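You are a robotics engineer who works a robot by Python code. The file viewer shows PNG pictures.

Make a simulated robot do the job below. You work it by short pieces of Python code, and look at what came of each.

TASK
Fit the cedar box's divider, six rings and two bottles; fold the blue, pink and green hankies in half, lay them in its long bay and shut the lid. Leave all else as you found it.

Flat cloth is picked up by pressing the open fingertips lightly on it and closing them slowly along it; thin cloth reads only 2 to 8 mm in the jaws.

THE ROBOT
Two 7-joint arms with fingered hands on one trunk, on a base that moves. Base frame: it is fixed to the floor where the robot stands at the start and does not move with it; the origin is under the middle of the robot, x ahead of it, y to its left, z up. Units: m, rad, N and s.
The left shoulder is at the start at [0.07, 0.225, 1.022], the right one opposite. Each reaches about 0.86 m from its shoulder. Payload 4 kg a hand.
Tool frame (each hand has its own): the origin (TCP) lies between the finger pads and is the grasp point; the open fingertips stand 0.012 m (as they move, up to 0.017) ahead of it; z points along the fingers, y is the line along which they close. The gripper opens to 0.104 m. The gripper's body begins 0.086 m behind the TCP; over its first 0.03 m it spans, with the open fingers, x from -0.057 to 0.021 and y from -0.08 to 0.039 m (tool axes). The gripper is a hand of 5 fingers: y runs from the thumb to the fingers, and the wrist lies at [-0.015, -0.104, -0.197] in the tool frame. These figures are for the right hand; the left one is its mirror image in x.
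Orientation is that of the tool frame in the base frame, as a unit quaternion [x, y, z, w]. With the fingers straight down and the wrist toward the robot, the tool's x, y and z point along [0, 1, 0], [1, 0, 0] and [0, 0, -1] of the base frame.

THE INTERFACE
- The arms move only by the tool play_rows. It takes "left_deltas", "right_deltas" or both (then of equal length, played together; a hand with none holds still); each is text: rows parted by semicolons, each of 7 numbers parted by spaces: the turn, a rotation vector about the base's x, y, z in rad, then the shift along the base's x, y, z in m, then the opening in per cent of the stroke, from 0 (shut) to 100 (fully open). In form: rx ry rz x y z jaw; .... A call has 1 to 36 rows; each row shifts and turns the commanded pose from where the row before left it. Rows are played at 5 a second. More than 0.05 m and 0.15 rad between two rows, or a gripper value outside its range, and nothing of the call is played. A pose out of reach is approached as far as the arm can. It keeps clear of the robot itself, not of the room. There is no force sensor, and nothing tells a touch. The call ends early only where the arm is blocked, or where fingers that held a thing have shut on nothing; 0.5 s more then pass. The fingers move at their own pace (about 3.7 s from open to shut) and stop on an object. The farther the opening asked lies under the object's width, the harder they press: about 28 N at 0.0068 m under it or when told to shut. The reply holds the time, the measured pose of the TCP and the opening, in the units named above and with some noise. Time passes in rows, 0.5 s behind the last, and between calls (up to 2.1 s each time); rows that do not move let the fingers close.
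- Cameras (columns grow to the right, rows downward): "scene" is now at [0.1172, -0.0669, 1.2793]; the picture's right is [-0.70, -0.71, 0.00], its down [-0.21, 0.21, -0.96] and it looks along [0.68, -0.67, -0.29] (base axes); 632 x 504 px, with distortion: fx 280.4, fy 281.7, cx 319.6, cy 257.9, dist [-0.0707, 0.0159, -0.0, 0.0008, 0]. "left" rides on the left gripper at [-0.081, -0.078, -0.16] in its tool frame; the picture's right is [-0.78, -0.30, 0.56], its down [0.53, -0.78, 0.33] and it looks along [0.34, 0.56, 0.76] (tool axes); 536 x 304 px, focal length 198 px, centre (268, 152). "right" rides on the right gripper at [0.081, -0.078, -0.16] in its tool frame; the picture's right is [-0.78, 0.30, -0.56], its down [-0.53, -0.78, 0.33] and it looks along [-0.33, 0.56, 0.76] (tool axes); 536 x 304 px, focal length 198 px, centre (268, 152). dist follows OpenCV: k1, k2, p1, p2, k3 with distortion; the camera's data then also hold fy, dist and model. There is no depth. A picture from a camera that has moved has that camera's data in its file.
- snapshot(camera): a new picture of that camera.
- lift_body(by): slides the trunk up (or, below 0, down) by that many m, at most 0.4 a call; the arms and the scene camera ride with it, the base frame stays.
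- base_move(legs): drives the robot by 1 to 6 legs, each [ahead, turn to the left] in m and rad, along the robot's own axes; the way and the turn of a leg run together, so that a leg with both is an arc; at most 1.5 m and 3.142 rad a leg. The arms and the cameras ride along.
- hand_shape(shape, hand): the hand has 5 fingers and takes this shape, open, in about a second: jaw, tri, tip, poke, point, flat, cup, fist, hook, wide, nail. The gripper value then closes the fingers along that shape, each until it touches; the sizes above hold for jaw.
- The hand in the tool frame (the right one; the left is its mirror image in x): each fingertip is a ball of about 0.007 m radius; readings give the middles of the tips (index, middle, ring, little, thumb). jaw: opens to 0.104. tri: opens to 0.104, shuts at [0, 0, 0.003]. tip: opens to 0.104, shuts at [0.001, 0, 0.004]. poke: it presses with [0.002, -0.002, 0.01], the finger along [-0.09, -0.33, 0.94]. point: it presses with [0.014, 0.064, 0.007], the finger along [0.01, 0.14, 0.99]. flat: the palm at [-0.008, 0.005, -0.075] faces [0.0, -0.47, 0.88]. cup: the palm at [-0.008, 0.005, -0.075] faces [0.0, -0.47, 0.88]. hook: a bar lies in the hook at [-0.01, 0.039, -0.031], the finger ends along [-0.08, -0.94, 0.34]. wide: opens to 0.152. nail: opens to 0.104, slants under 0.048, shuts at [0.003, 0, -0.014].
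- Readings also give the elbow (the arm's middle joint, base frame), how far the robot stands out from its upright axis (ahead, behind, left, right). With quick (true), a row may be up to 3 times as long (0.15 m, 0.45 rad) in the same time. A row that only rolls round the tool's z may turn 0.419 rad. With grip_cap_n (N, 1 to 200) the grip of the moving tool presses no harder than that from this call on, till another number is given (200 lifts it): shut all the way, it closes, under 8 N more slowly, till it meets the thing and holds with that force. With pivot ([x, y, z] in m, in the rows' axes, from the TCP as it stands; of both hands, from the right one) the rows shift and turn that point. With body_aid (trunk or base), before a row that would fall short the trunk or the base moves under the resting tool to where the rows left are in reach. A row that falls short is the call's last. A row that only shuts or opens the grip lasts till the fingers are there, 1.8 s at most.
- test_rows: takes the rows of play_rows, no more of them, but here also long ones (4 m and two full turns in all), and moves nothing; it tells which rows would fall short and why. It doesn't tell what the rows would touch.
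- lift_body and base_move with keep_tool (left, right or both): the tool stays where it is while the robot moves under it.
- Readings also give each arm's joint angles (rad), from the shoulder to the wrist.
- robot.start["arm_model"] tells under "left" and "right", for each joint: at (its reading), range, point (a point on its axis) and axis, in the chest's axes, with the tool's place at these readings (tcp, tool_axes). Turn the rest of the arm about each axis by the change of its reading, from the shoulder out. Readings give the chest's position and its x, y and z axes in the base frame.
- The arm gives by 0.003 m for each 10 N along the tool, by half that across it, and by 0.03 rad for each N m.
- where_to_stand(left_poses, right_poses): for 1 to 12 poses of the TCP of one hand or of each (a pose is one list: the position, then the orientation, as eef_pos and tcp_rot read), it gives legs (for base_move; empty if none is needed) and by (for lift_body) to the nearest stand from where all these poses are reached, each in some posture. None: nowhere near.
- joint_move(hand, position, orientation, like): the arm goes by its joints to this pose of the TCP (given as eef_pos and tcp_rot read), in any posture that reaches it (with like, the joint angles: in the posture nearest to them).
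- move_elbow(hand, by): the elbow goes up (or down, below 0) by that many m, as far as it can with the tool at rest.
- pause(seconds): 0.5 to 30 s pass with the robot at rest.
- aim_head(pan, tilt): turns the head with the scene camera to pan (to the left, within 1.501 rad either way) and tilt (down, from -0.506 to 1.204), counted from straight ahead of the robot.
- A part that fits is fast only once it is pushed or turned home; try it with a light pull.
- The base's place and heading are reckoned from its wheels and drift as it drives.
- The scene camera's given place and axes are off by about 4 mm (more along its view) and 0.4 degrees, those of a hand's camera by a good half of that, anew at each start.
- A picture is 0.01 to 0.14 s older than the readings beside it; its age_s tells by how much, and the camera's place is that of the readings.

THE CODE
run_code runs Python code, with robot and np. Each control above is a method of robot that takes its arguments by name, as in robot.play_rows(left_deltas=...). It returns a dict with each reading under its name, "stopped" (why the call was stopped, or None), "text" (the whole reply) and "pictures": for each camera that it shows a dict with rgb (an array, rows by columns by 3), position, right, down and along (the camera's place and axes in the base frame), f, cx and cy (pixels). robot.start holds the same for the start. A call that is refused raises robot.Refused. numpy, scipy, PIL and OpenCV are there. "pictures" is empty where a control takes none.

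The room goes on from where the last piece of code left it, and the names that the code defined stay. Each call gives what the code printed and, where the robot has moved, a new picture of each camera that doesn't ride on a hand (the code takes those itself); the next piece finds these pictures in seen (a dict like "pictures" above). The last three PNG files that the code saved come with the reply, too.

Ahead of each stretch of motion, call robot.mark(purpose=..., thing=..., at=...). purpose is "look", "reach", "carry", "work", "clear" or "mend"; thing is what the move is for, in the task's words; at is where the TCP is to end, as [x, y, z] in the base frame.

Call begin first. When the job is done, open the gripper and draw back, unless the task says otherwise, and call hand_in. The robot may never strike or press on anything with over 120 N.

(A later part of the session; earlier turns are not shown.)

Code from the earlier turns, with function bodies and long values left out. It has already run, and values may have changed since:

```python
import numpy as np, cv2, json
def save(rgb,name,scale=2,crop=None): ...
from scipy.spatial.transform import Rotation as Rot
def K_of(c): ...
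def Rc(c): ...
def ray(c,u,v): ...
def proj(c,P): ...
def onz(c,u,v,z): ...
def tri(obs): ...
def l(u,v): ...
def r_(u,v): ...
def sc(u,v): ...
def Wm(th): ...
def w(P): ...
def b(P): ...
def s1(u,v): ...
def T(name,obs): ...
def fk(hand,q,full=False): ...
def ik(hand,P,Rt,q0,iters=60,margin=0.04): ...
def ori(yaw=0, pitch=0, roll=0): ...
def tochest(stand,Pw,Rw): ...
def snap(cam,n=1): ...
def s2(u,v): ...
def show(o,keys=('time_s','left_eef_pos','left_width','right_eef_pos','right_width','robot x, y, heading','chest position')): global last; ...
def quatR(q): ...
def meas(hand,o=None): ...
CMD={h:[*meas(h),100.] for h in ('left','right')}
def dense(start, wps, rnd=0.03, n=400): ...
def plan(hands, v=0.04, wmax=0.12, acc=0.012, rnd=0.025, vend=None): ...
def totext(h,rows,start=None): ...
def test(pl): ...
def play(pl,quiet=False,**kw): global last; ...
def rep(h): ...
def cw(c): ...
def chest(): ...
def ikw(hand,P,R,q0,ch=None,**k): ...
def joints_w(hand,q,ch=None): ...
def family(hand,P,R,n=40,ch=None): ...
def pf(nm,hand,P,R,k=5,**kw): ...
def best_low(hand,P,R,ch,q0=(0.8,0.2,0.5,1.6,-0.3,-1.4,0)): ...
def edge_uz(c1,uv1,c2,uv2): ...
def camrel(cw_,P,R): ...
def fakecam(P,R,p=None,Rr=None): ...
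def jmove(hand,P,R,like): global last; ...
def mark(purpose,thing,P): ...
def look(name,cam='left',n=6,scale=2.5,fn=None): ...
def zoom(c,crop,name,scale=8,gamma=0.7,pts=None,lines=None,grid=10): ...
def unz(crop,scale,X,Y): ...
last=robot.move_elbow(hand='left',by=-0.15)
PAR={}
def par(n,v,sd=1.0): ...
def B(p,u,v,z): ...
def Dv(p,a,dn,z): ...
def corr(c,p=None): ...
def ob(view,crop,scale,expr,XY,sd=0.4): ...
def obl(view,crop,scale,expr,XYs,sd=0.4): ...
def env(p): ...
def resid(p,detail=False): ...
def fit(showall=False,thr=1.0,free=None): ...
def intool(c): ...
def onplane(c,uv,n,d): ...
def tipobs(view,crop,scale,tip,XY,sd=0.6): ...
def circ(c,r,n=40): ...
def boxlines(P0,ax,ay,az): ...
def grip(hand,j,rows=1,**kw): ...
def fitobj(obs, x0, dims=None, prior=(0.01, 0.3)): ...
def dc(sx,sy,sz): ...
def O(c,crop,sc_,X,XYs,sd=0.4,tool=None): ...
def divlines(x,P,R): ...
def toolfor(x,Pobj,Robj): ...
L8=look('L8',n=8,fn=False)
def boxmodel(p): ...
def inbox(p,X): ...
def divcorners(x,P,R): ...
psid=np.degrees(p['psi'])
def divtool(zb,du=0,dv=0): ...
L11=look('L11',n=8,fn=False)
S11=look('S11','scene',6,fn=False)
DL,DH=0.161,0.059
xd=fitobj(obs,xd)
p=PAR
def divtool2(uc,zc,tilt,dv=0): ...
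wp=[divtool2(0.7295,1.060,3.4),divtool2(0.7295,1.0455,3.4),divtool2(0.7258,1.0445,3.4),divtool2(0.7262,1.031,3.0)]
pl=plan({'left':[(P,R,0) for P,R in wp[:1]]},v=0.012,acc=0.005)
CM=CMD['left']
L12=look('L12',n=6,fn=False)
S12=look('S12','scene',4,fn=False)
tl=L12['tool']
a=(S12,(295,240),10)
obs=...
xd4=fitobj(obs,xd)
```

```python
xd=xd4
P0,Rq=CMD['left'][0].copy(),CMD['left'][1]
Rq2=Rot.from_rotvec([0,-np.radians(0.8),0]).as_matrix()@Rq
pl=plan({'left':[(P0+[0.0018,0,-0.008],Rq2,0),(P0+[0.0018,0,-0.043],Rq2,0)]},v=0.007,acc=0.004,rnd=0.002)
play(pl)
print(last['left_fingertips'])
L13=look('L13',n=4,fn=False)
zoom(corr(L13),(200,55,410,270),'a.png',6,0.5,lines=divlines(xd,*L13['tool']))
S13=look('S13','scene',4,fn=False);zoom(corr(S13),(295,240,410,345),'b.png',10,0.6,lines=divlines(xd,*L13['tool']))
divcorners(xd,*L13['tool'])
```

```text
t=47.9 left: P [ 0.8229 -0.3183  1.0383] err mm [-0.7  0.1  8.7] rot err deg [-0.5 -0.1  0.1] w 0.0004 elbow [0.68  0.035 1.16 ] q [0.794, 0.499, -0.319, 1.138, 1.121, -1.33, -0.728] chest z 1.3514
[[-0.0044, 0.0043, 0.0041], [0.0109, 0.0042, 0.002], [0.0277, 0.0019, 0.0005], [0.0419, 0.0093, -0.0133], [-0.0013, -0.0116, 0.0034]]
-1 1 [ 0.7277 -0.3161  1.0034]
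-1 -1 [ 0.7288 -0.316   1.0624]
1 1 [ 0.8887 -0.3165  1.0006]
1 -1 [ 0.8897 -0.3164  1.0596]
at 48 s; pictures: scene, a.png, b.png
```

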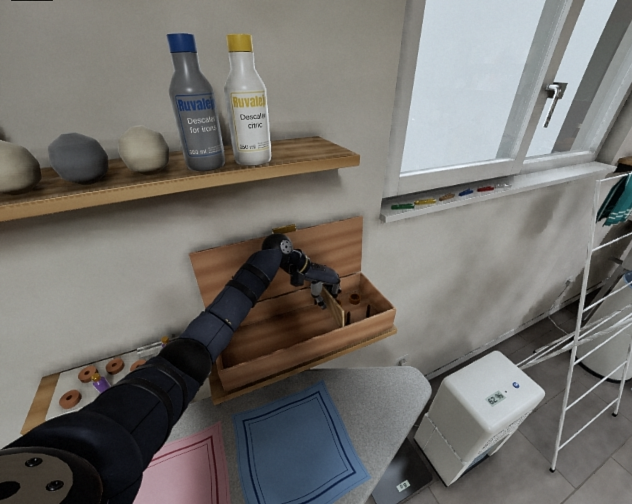

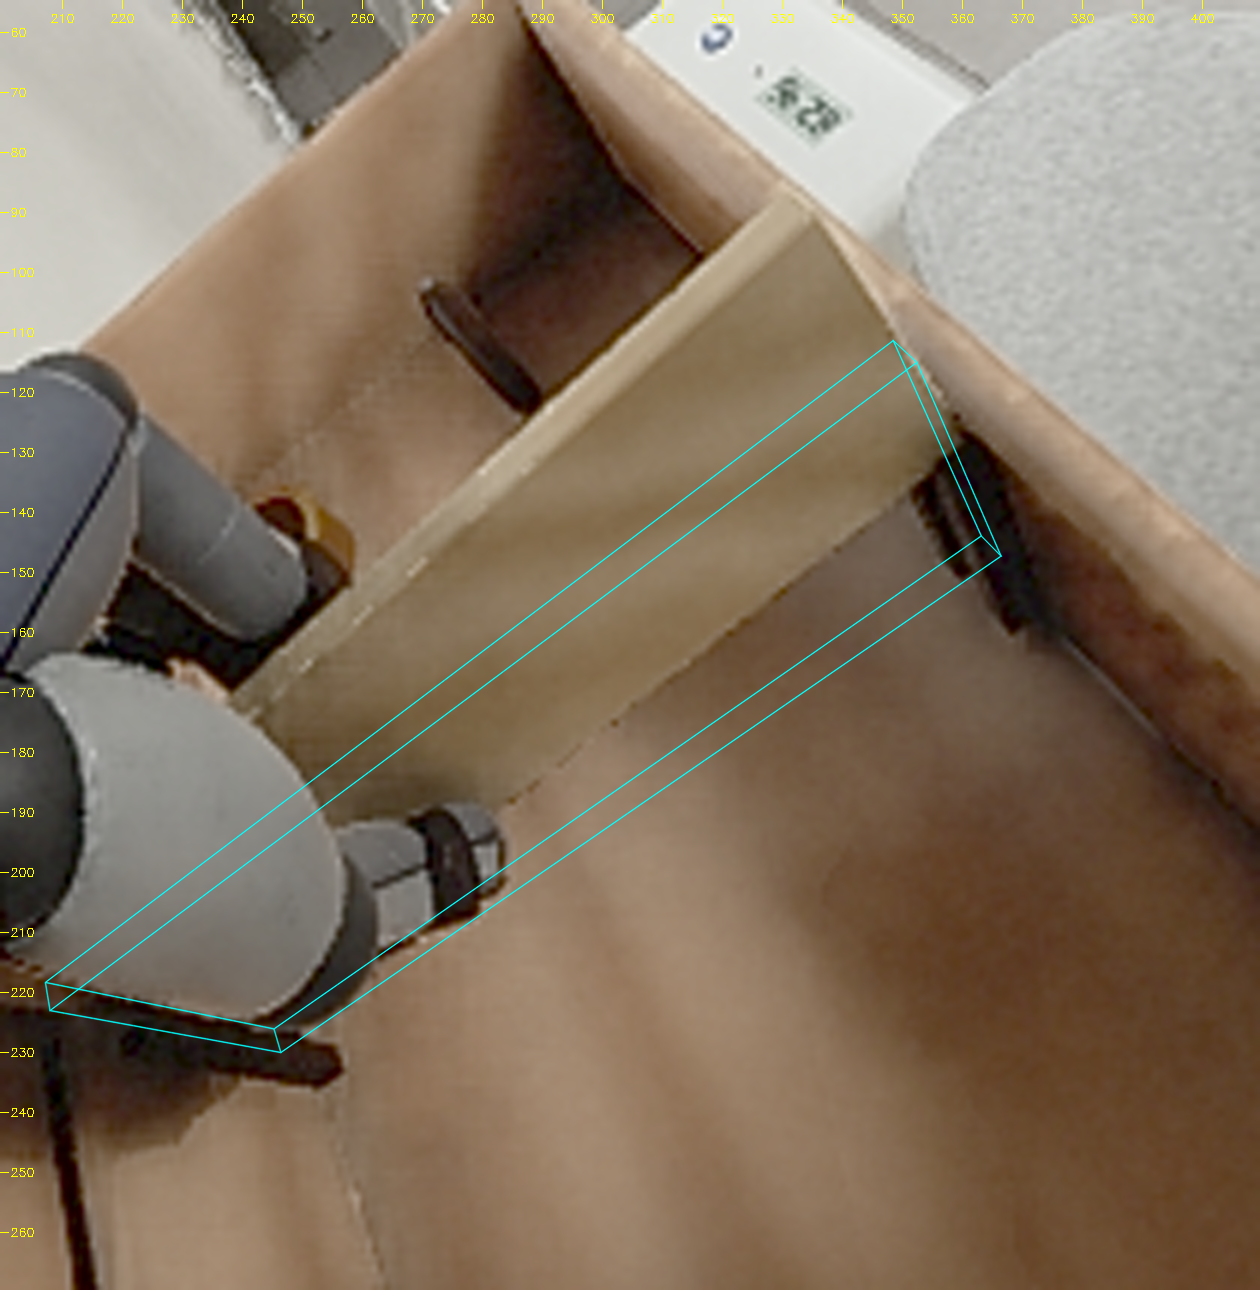

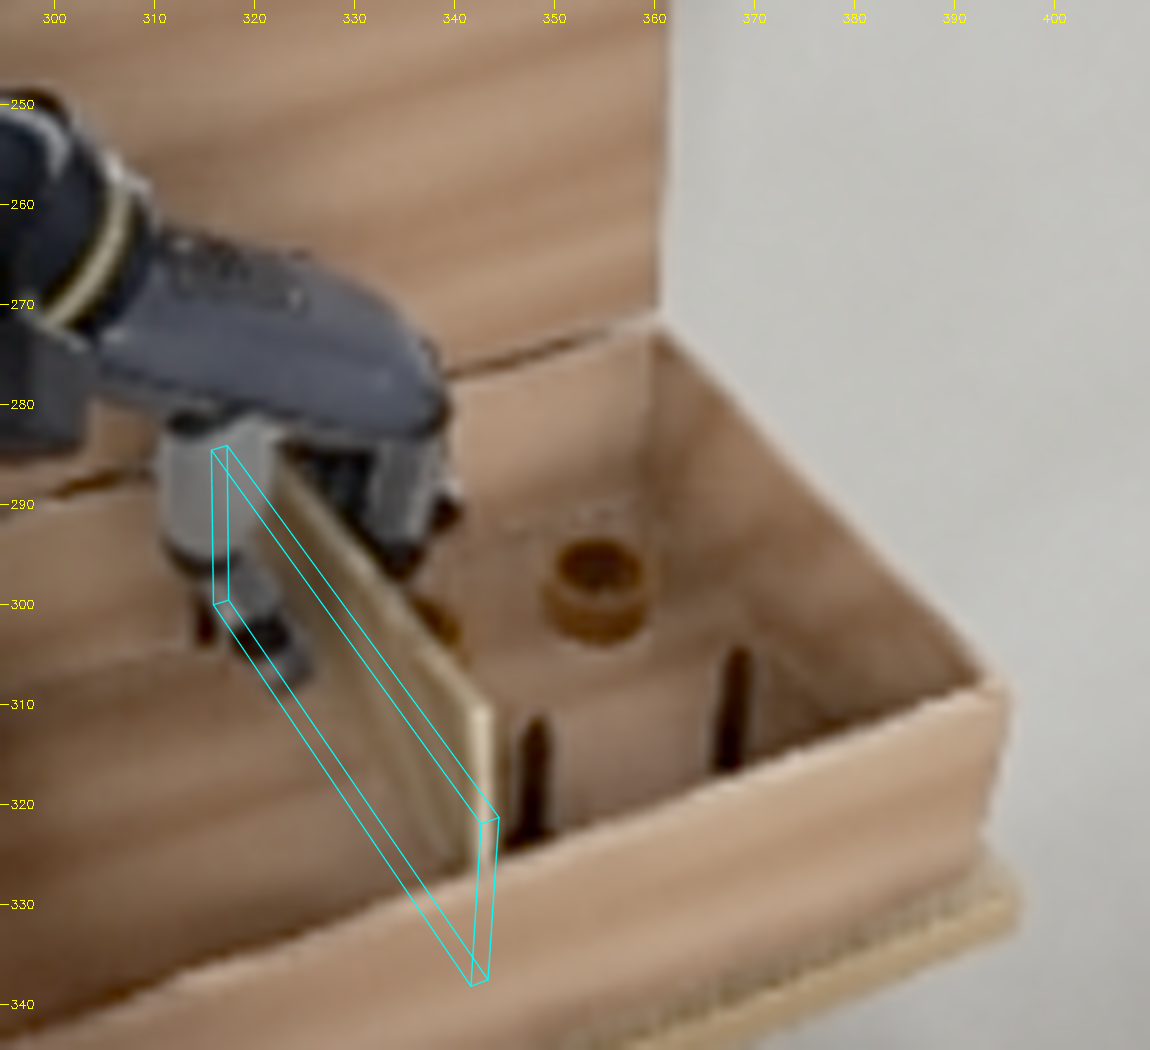

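```python
tl=L13['tool']
a=(L13,(200,55),6)
obs=O(*a,dc(-1,1,-1),(787,192),.7)+O(*a,dc(-1,-1,-1),(812,215),.6)+O(*a,[dc(-1,-1,-1),dc(-1,-1,1)],[(880,315),(940,405)],.6)+O(*a,[dc(-1,1,-1),dc(1,1,-1)],[(240,690),(480,465),(700,262)])+O(*a,[dc(-1,-1,-1),dc(1,-1,-1)],[(275,695),(420,562),(520,470)])+O(*a,[dc(-1,-1,1),dc(1,-1,1)],[(510,803),(660,690),(900,500)])
a=(S13,(295,240),10)
obs+=O(*a,[dc(-1,0,-1),dc(1,0,-1)],[(370,570),(430,645)],.4,tl)+O(*a,dc(-1,0,-1),(481,710),.4,tl)+O(*a,[dc(-1,0,-1),dc(-1,0,1)],[(482,850)],.5,tl)
xd5=fitobj(obs,xd+np.array([0,0,-0.025,0,-0.1,0]),prior=(0.03,0.5));divcorners(xd5,*tl)
zoom(corr(L13),(190,55,410,270),'a.png',6,0.5,lines=divlines(xd5,*tl)+boxmodel(PAR))
L13=look('L13',n=12,fn=False)
zoom(corr(L13),(335,100,395,175),'b.png',14,0.4)
zoom(corr(S13),(295,240,410,345),'c.png',10,0.6,lines=divlines(xd5,*tl)+boxmodel(PAR))
```

```text
t mm [-14.2   0.6 -20.5] ± [0.3 0.8 1.1] rot deg [ 3.4 -3.  -6.4] ± [0.4 0.6 0.5] res [-0.6 -0.7 -0.6 -0.8 -0.1  0.1 -0.9  0.8  1.3 -0.6  0.2  0.9  0.7 -0.7  0.   0.1 -0.6  0.5 -1.6  0.5]
-1 1 [ 0.7267 -0.315   1.0396]
-1 -1 [ 0.7336 -0.3147  1.0982]
1 1 [ 0.8866 -0.3166  1.0209]
1 -1 [ 0.8935 -0.3164  1.0795]
at 48 s; pictures: a.png, b.png, c.png
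```

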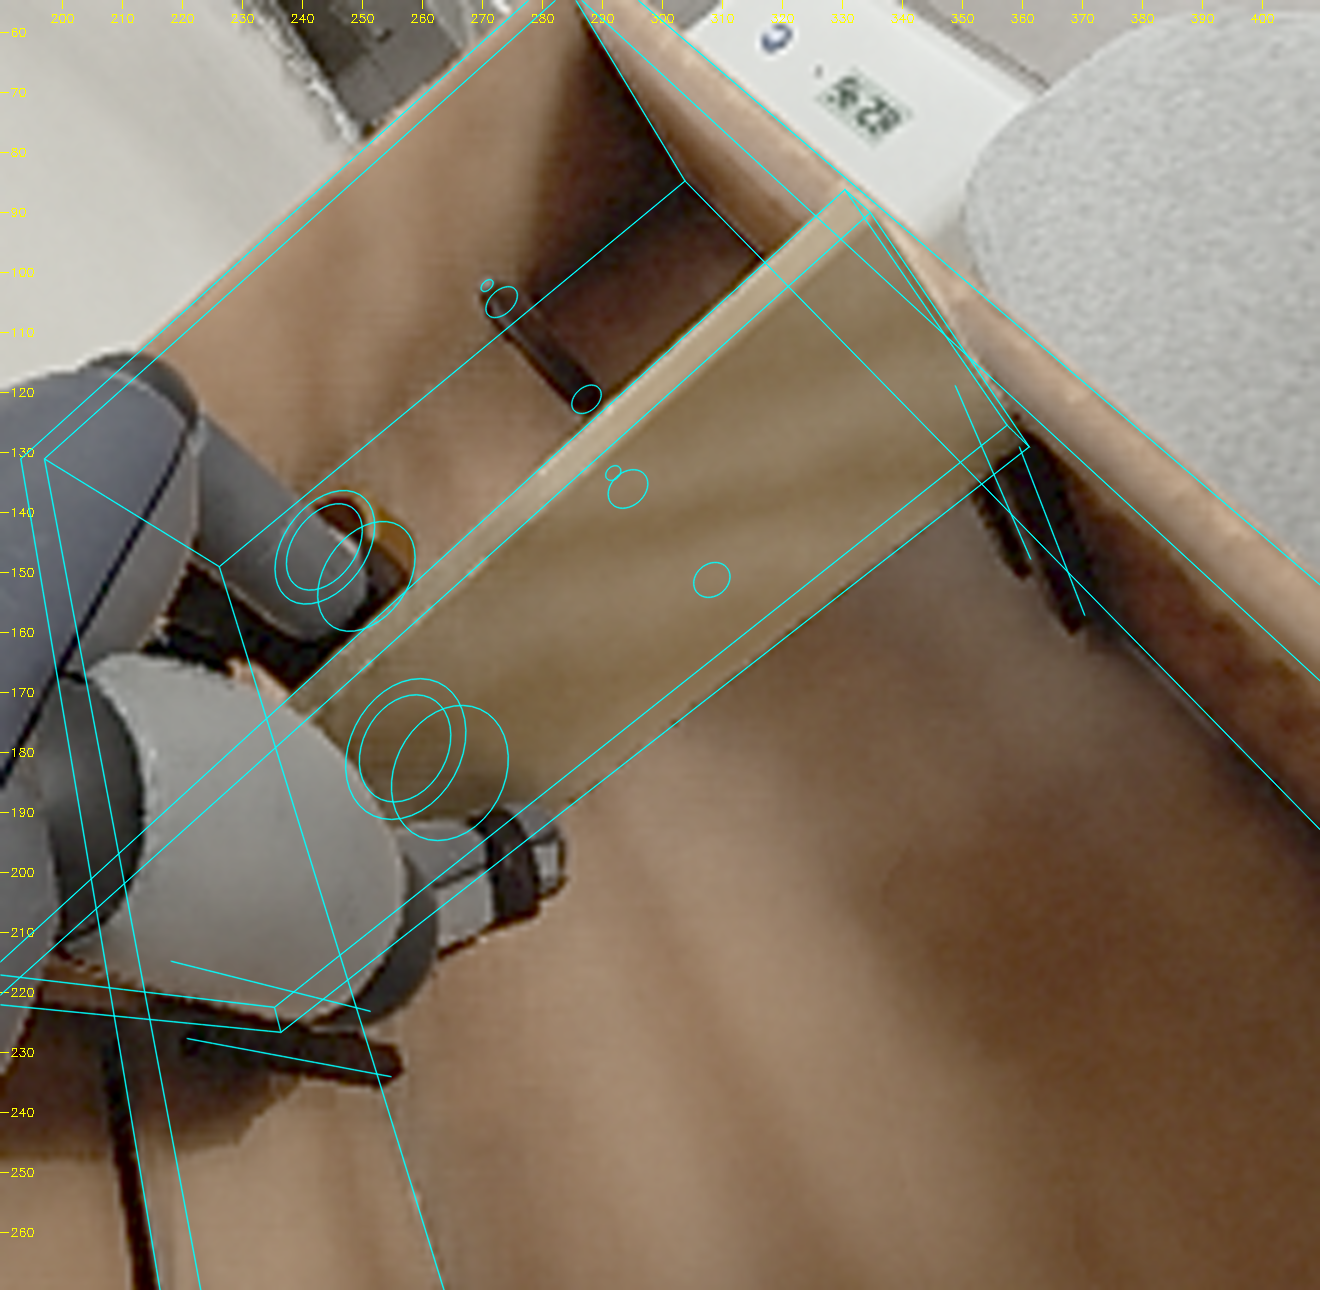

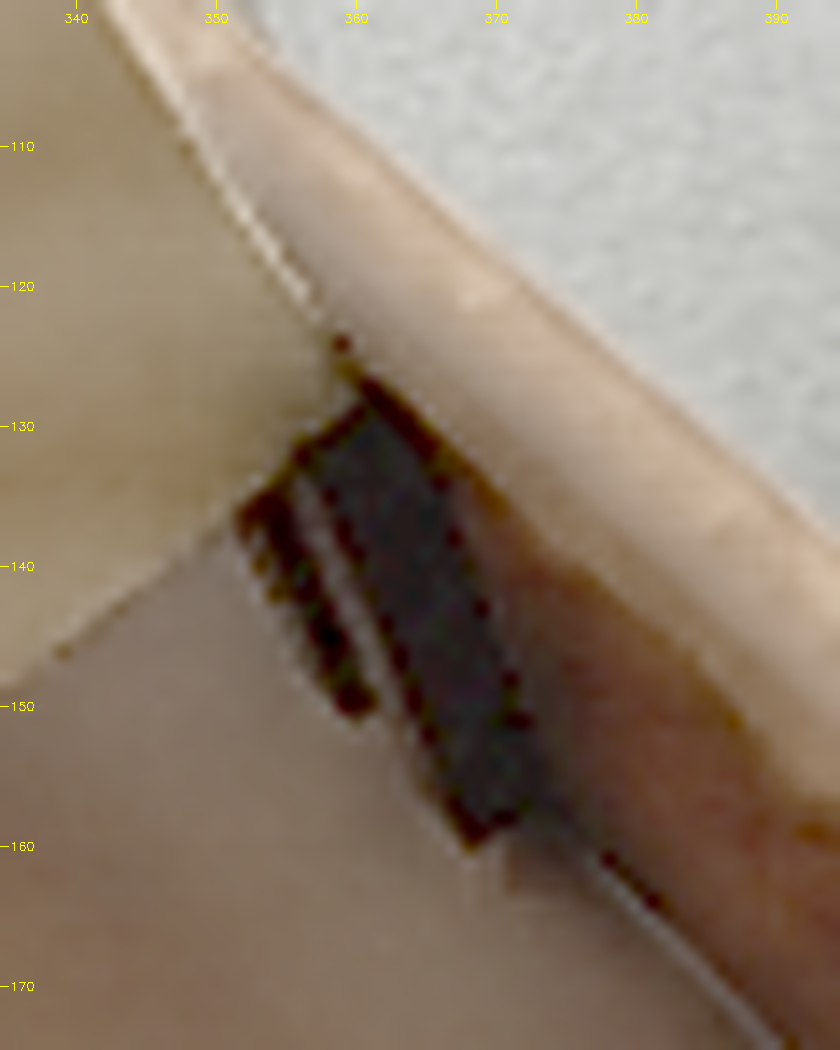

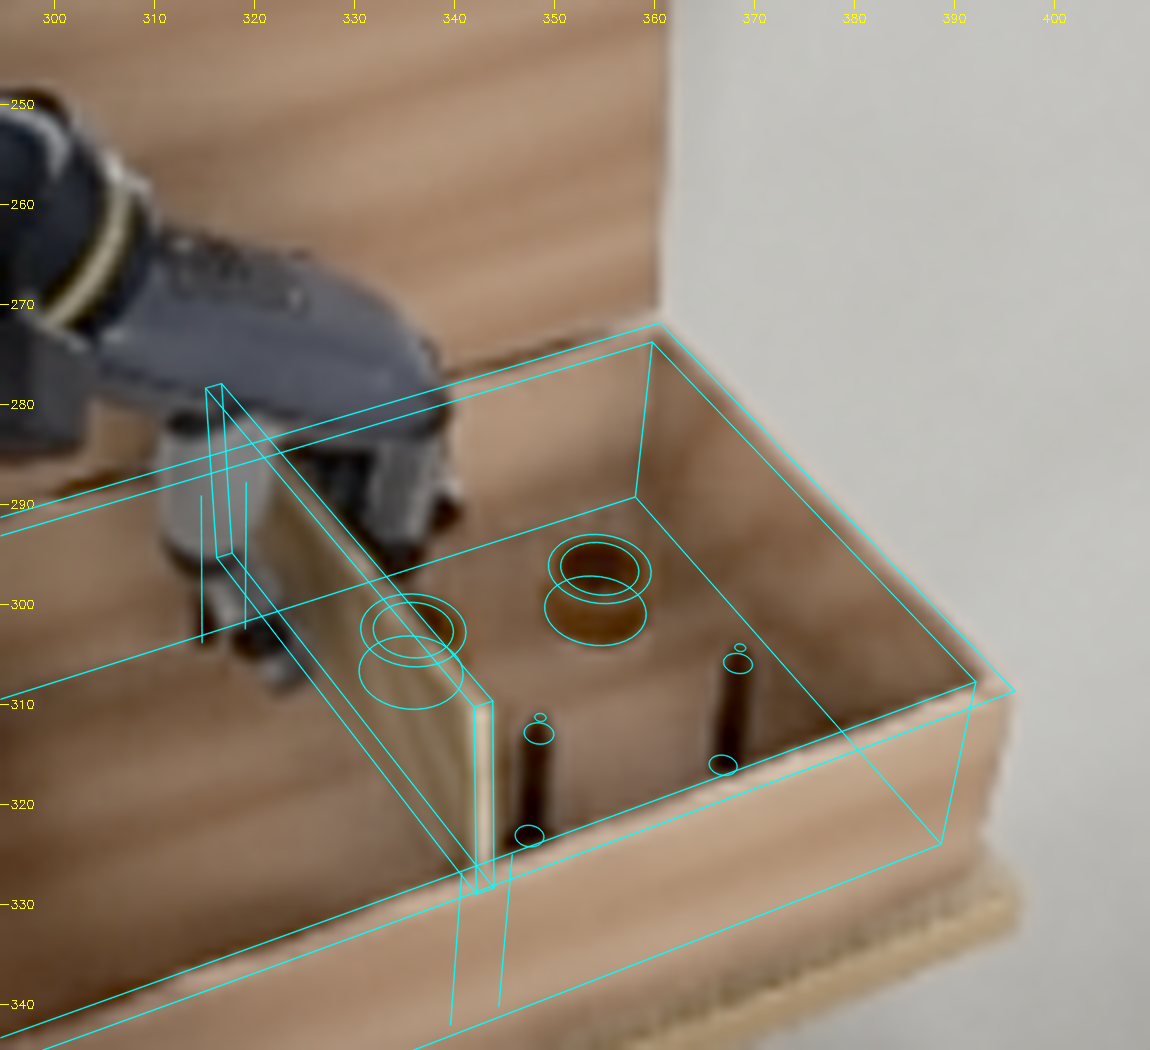

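```python
xd=xd5
Pn,Rn=divtool2(0.7272,1.042,0.0);print(Pn,np.degrees(Rot.from_matrix(Rn@CMD['left'][1].T).as_rotvec()))
mark('mend','divider',Pn)
pl=plan({'left':[(meas('left')[0],CMD['left'][1],0),(Pn,Rn,0)]},v=0.006,acc=0.004,rnd=0.002)
play(pl)
print(last['left_fingertips'])
L14=look('L14',n=8,fn=False)
zoom(corr(L14),(200,55,410,270),'a.png',6,0.5,lines=divlines(xd,*L14['tool']))
S14=look('S14','scene',4,fn=False);zoom(corr(S14),(295,240,410,345),'b.png',10,0.6,lines=divlines(xd,*L14['tool']))
```

```text
[ 0.8229 -0.3188  1.0519] [-0.2478 -6.7717  0.6133]
t=50.1 left: P [ 0.8228 -0.3186  1.0519] err mm [-0.1  0.2  0. ] rot err deg [-0.2 -0.1  0.2] w 0.0004 elbow [0.68  0.047 1.156] q [0.763, 0.527, -0.344, 1.286, 1.035, -1.307, -0.654] chest z 1.3513
[[-0.006, 0.0046, 0.0033], [0.0109, 0.0042, 0.002], [0.0272, 0.0036, 0.0003], [0.0419, 0.0093, -0.0133], [0.0001, -0.0106, 0.0021]]
at 50 s; pictures: scene, a.png, b.png
```

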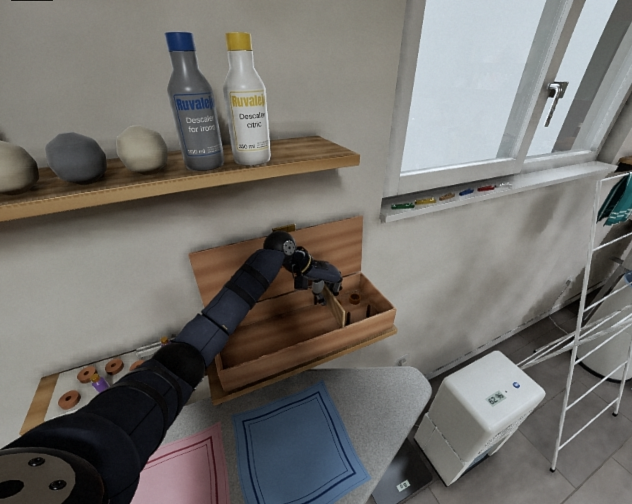

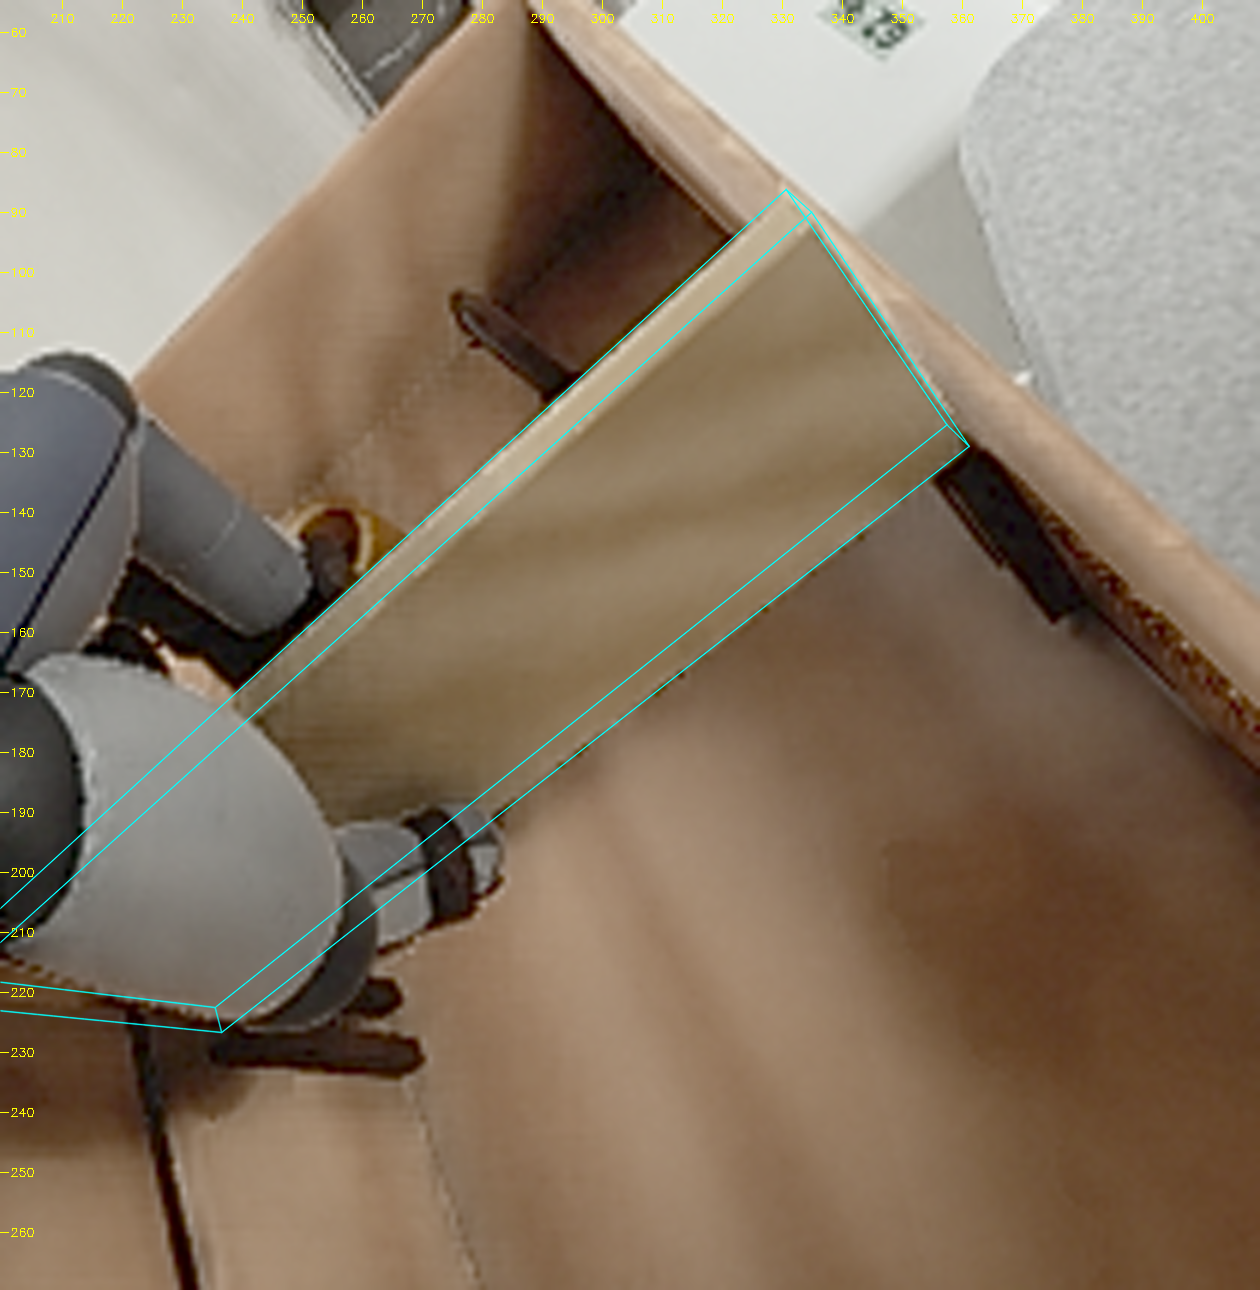

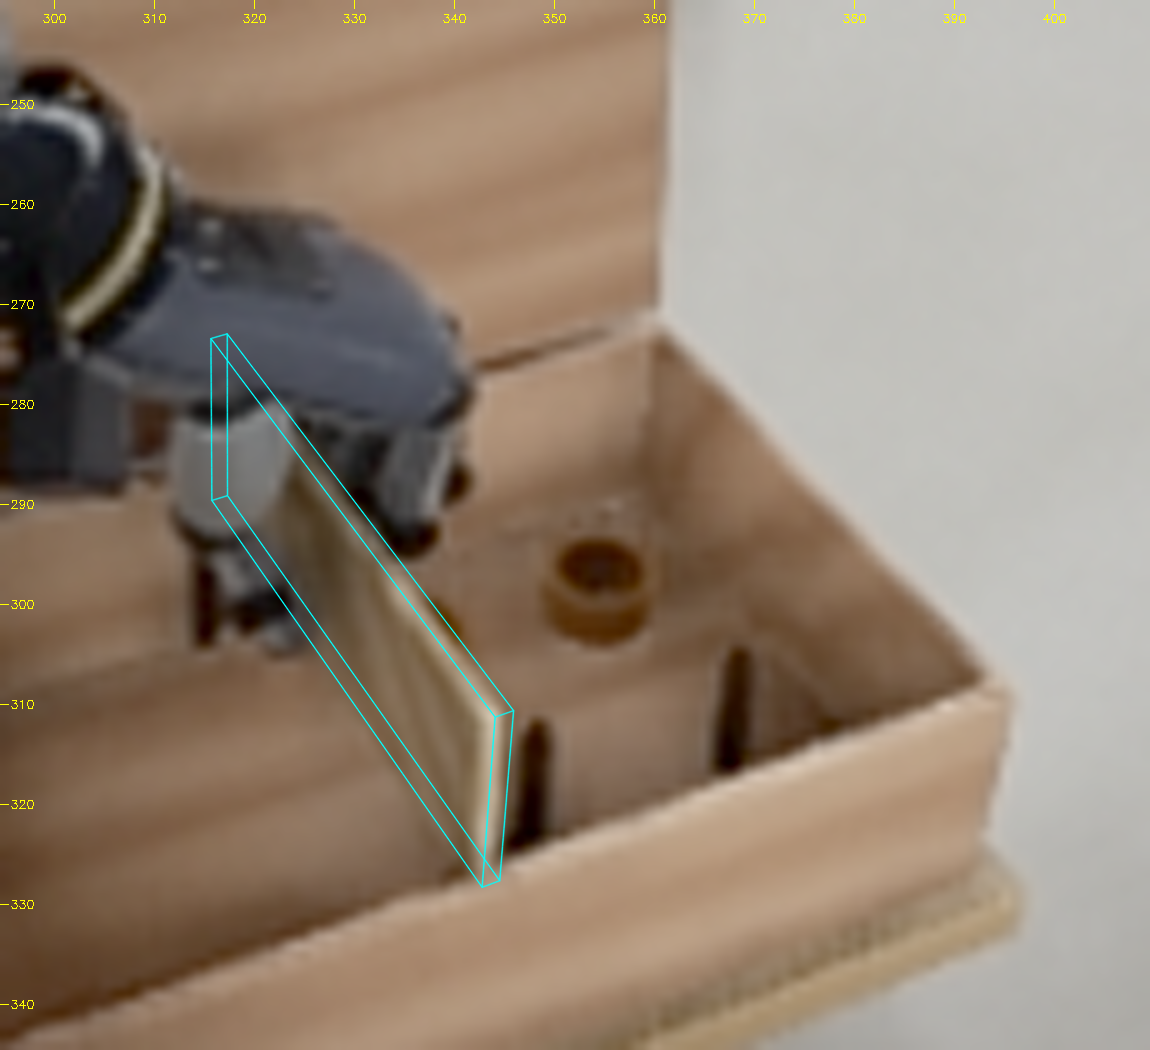

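```python
p=PAR
for nm,c_,crop,sc_,XY in [('L13 left rail corner',L13,(335,100),14,(474,850)),('L13 left rail wall',L13,(335,100),14,(525,815)),('L13 left rail far',L13,(335,100),14,(438,800)),('L13 right rail corner',L13,(335,100),14,(358,720)),('L13 right rail far',L13,(335,100),14,(325,680)),
    ('L12 left corner',L12,(335,105),14,(530,930)),('L12 right corner',L12,(335,105),14,(425,812)),
    ('L8 left corner',L8,(290,75),11,(1054,1198)),('L8 right corner',L8,(290,75),11,(972,1110)),
    ('L8 back left rail',L8,(235,145),11,(590,1072)),('L8 back left rail b',L8,(235,145),11,(556,1095)),('L8 back left c',L8,(235,145),11,(578,1030)),('L8 back right rail',L8,(235,145),11,(552,975)),('L8 back right b',L8,(235,145),11,(540,935))]:
    print(nm,inbox(p,onz(corr(c_),*unz(crop,sc_,*XY),p['zf'])))
tl=L14['tool']
a=(L14,(200,55),6)
obs=O(*a,dc(-1,1,-1),(786,197),.7)+O(*a,dc(-1,-1,-1),(812,222),.6)+O(*a,[dc(-1,-1,-1),dc(-1,-1,1)],[(880,318),(940,403)],.6)+O(*a,[dc(-1,1,-1),dc(1,1,-1)],[(240,692),(400,542),(570,390),(730,240)])+O(*a,[dc(-1,-1,-1),dc(1,-1,-1)],[(420,572),(570,440)],.6)+O(*a,[dc(-1,-1,1),dc(1,-1,1)],[(520,803),(680,675),(860,535)])
a=(S14,(295,240),10)
obs+=O(*a,[dc(-1,0,-1),dc(1,0,-1)],[(400,585),(440,640)],.4,tl)+O(*a,dc(-1,0,-1),(496,714),.3,tl)+O(*a,[dc(-1,0,-1),dc(-1,0,1)],[(486,850)],.3,tl)
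xd6=fitobj(obs,xd,prior=(0.03,0.5));divcorners(xd6,*tl)
zoom(corr(L14),(300,70,400,175),'a.png',11,0.4,lines=divlines(xd6,*tl))
```

```text
L13 left rail corner [ 0.7327 -0.3075  0.9887]
L13 left rail wall [ 0.7284 -0.3076  0.9887]
L13 left rail far [ 0.7321 -0.3123  0.9887]
L13 right rail corner [ 0.7324 -0.3212  0.9887]
L13 right rail far [ 0.7321 -0.3255  0.9887]
L12 left corner [ 0.7327 -0.3078  0.9887]
L12 right corner [ 0.7326 -0.3212  0.9887]
L8 left corner [ 0.7328 -0.3075  0.9887]
L8 right corner [ 0.733  -0.3208  0.9887]
L8 back left rail [ 0.8841 -0.3085  0.9887]
L8 back left rail b [ 0.8898 -0.3083  0.9887]
L8 back left c [ 0.8836 -0.3139  0.9887]
L8 back right rail [ 0.8842 -0.3219  0.9887]
L8 back right b [ 0.8837 -0.3273  0.9887]
t mm [-13.8  -0.7 -21.6] ± [0.3 0.8 1. ] rot deg [ 2.9 -3.2 -6.2] ± [0.4 0.6 0.5] res [-0.2 -0.6 -0.2 -1.1 -0.1 -0.6  0.   1.2  0.3  1.5 -0.6 -1.1 -0.6  0.4  0.2 -0.4 -0.7 -0.  -1.4  0.3]
-1 1 [ 0.7276 -0.3153  1.0433]
-1 -1 [ 0.7277 -0.3146  1.1023]
1 1 [ 0.8886 -0.3152  1.043 ]
1 -1 [ 0.8887 -0.3145  1.102 ]
at 50 s; pictures: a.png
```

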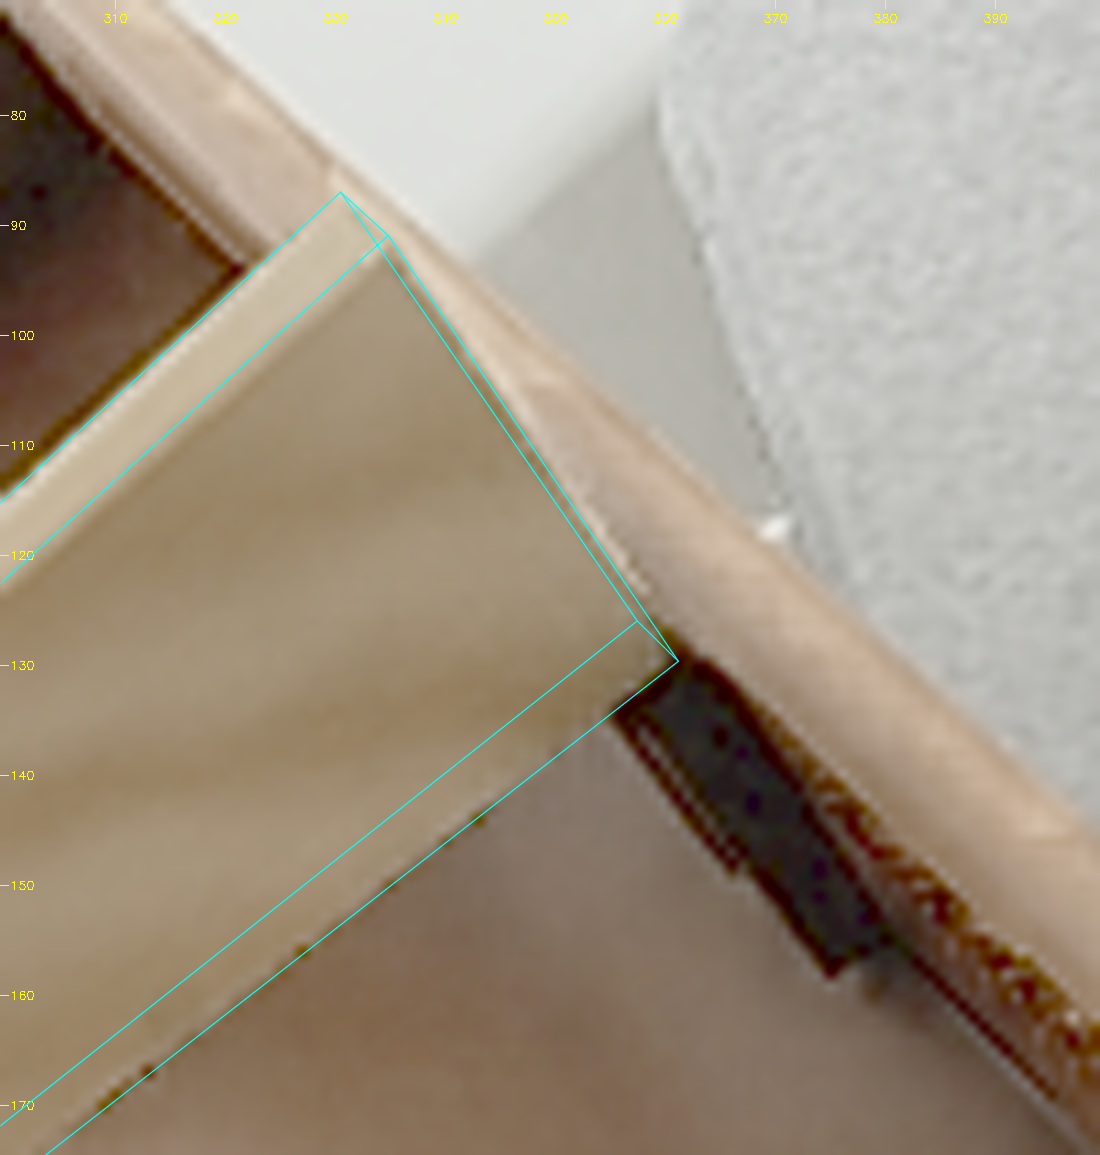

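```python
xd=xd6
mark('work','divider',divtool2(0.7274,1.0,0,-0.001)[0])
wp=[divtool2(0.7274,1.0433,0,-0.001),divtool2(0.7274,1.028,0,-0.001)]
play(plan({'left':[(P,R,0) for P,R in wp]},v=0.004,acc=0.003,rnd=0.001))
L15=look('L15',n=4,fn=False)
zoom(corr(L15),(200,55,410,270),'a.png',5,0.5,lines=divlines(xd,*L15['tool']))
S15=look('S15','scene',4,fn=False);zoom(corr(S15),(295,260,390,345),'b.png',10,0.6,lines=divlines(xd,*L15['tool']))
```

```text
t=51.8 left: P [ 0.8224 -0.3198  1.0372] err mm [-0.2  1.1  0.4] rot err deg [-0.2 -0.1  0.1] w 0.0006 elbow [0.676 0.045 1.152] q [0.75, 0.517, -0.353, 1.264, 1.021, -1.283, -0.67] chest z 1.3513
at 52 s; pictures: scene, a.png, b.png
```

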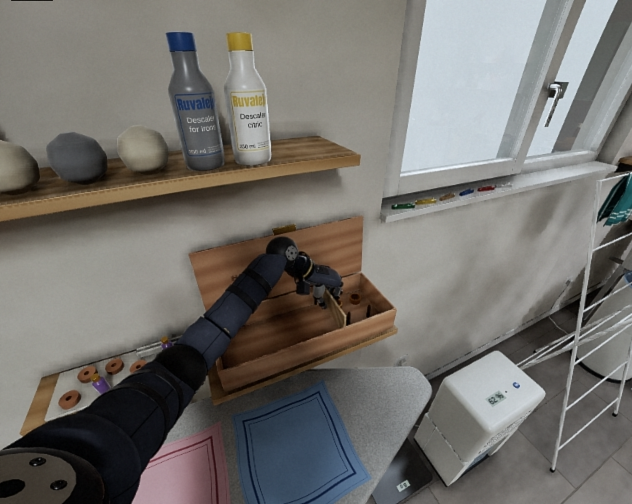

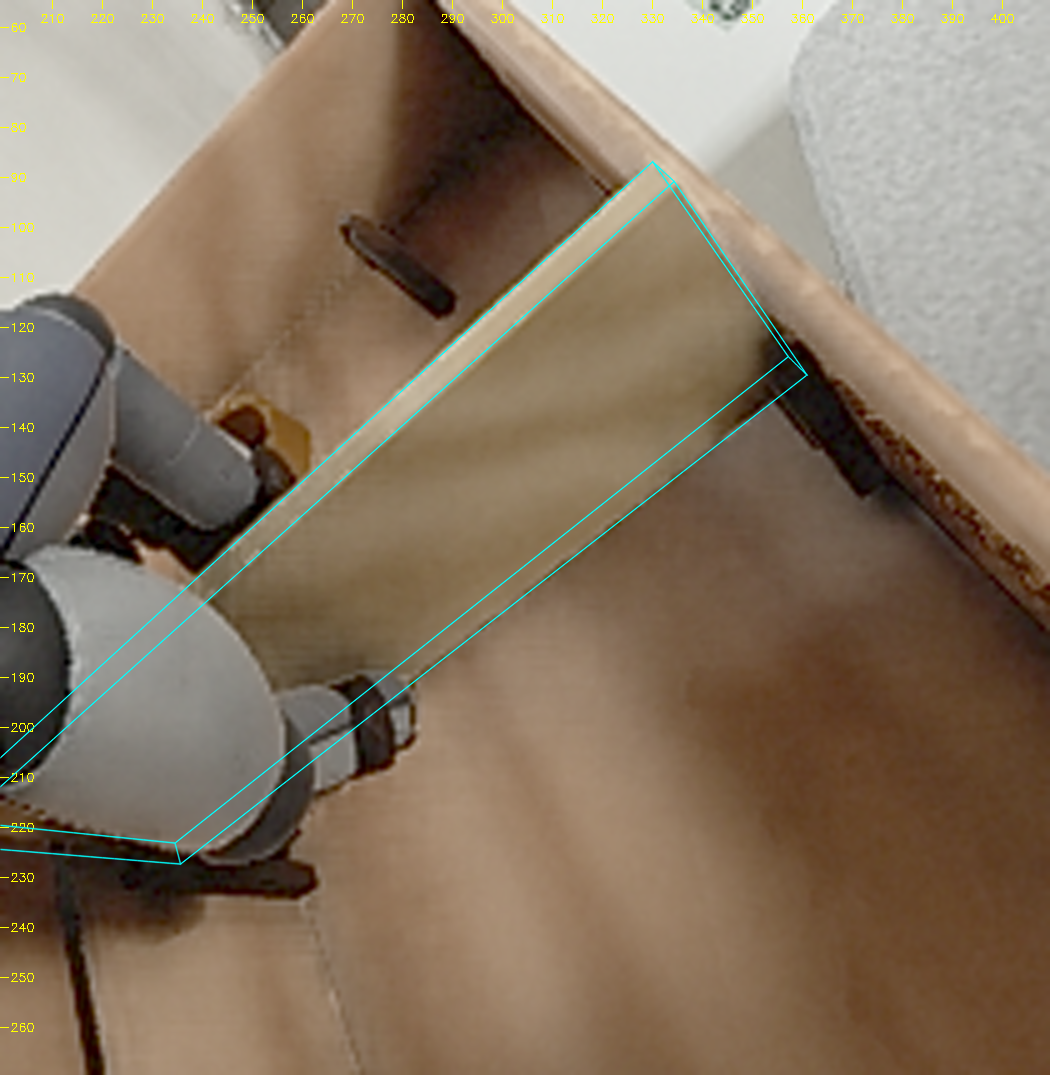

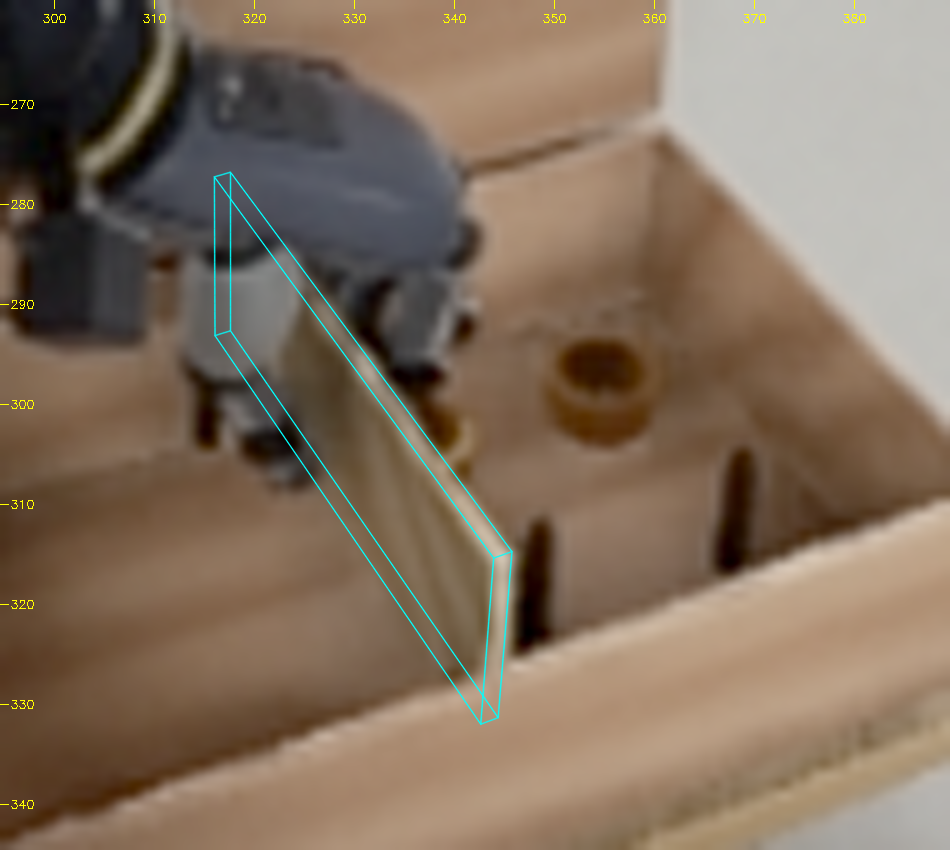

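```python
Pn,Rn=divtool2(0.7274,1.004,0,-0.0003)
pl=plan({'left':[(Pn,Rn,0)]},v=0.006,acc=0.003)
play(pl)
L16=look('L16',n=2,fn=False)
zoom(corr(L16),(200,55,410,270),'a.png',5,0.5,lines=divlines(xd,*L16['tool']))
```

```text
t=53.1 left: P [ 0.8231 -0.3197  1.0132] err mm [0.5 0.5 0.4] rot err deg [-0.2  0.  -0.1] w 0.0006 elbow [0.671 0.047 1.145] q [0.724, 0.506, -0.354, 1.229, 1.021, -1.237, -0.707] chest z 1.3513
at 53 s; pictures: scene, a.png
```

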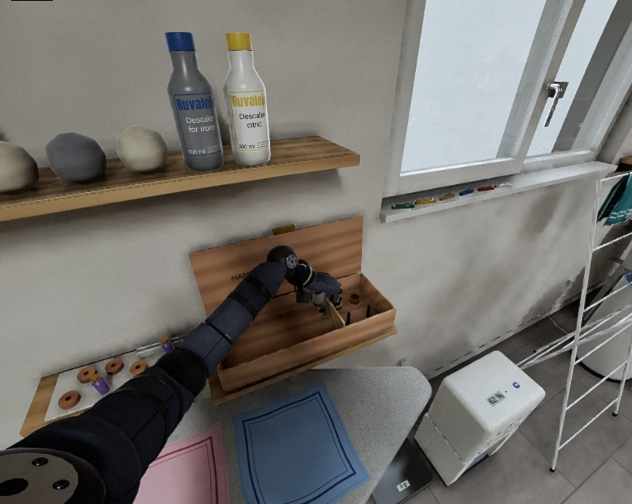

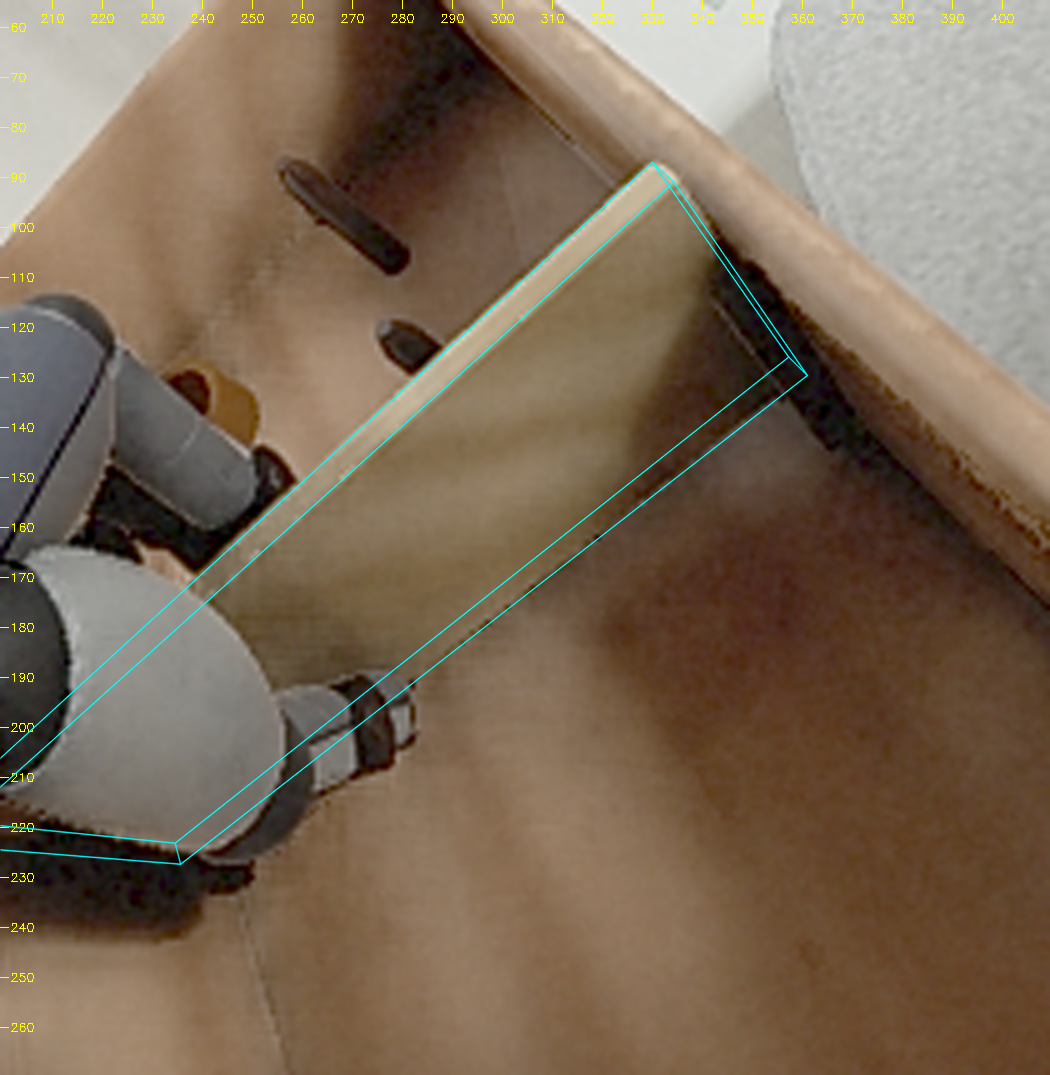

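```python
Pq,Rq=CMD['left'][0].copy(),CMD['left'][1]
mark('clear','divider',[0.812,Pq[1],1.07])
grip('left',17,2,quiet=True)
play(plan({'left':[([Pq[0],Pq[1]+0.001,1.045],Rq,17),([0.812,-0.3175,1.072],Rq,17)]},v=0.015,acc=0.006,rnd=0.006))
L17=look('L17',n=6,fn=False)
def seated(z=None):
    p=PAR;z=p['zf'] if z is None else z
    return boxlines(B(p,0.7274,-0.3203,z),B(p,0.7274+DL,-0.3203,0)-B(p,0.7274,-0.3203,0),[0,0.006,0],[0,0,DH])
zoom(corr(L17),(200,55,410,270),'a.png',6,0.5,lines=seated())
S17=look('S17','scene',4,fn=False);zoom(corr(S17),(295,260,390,345),'b.png',10,0.6,lines=seated())
```

```text
t=56.0 left: P [ 0.8127 -0.317   1.0723] err mm [0.7 0.5 0.3] rot err deg [-0.1 -0.1 -0.1] w 0.0172 elbow [0.682 0.048 1.159] q [0.771, 0.539, -0.347, 1.356, 1.025, -1.354, -0.593] chest z 1.3513
at 56 s; pictures: scene, a.png, b.png
```

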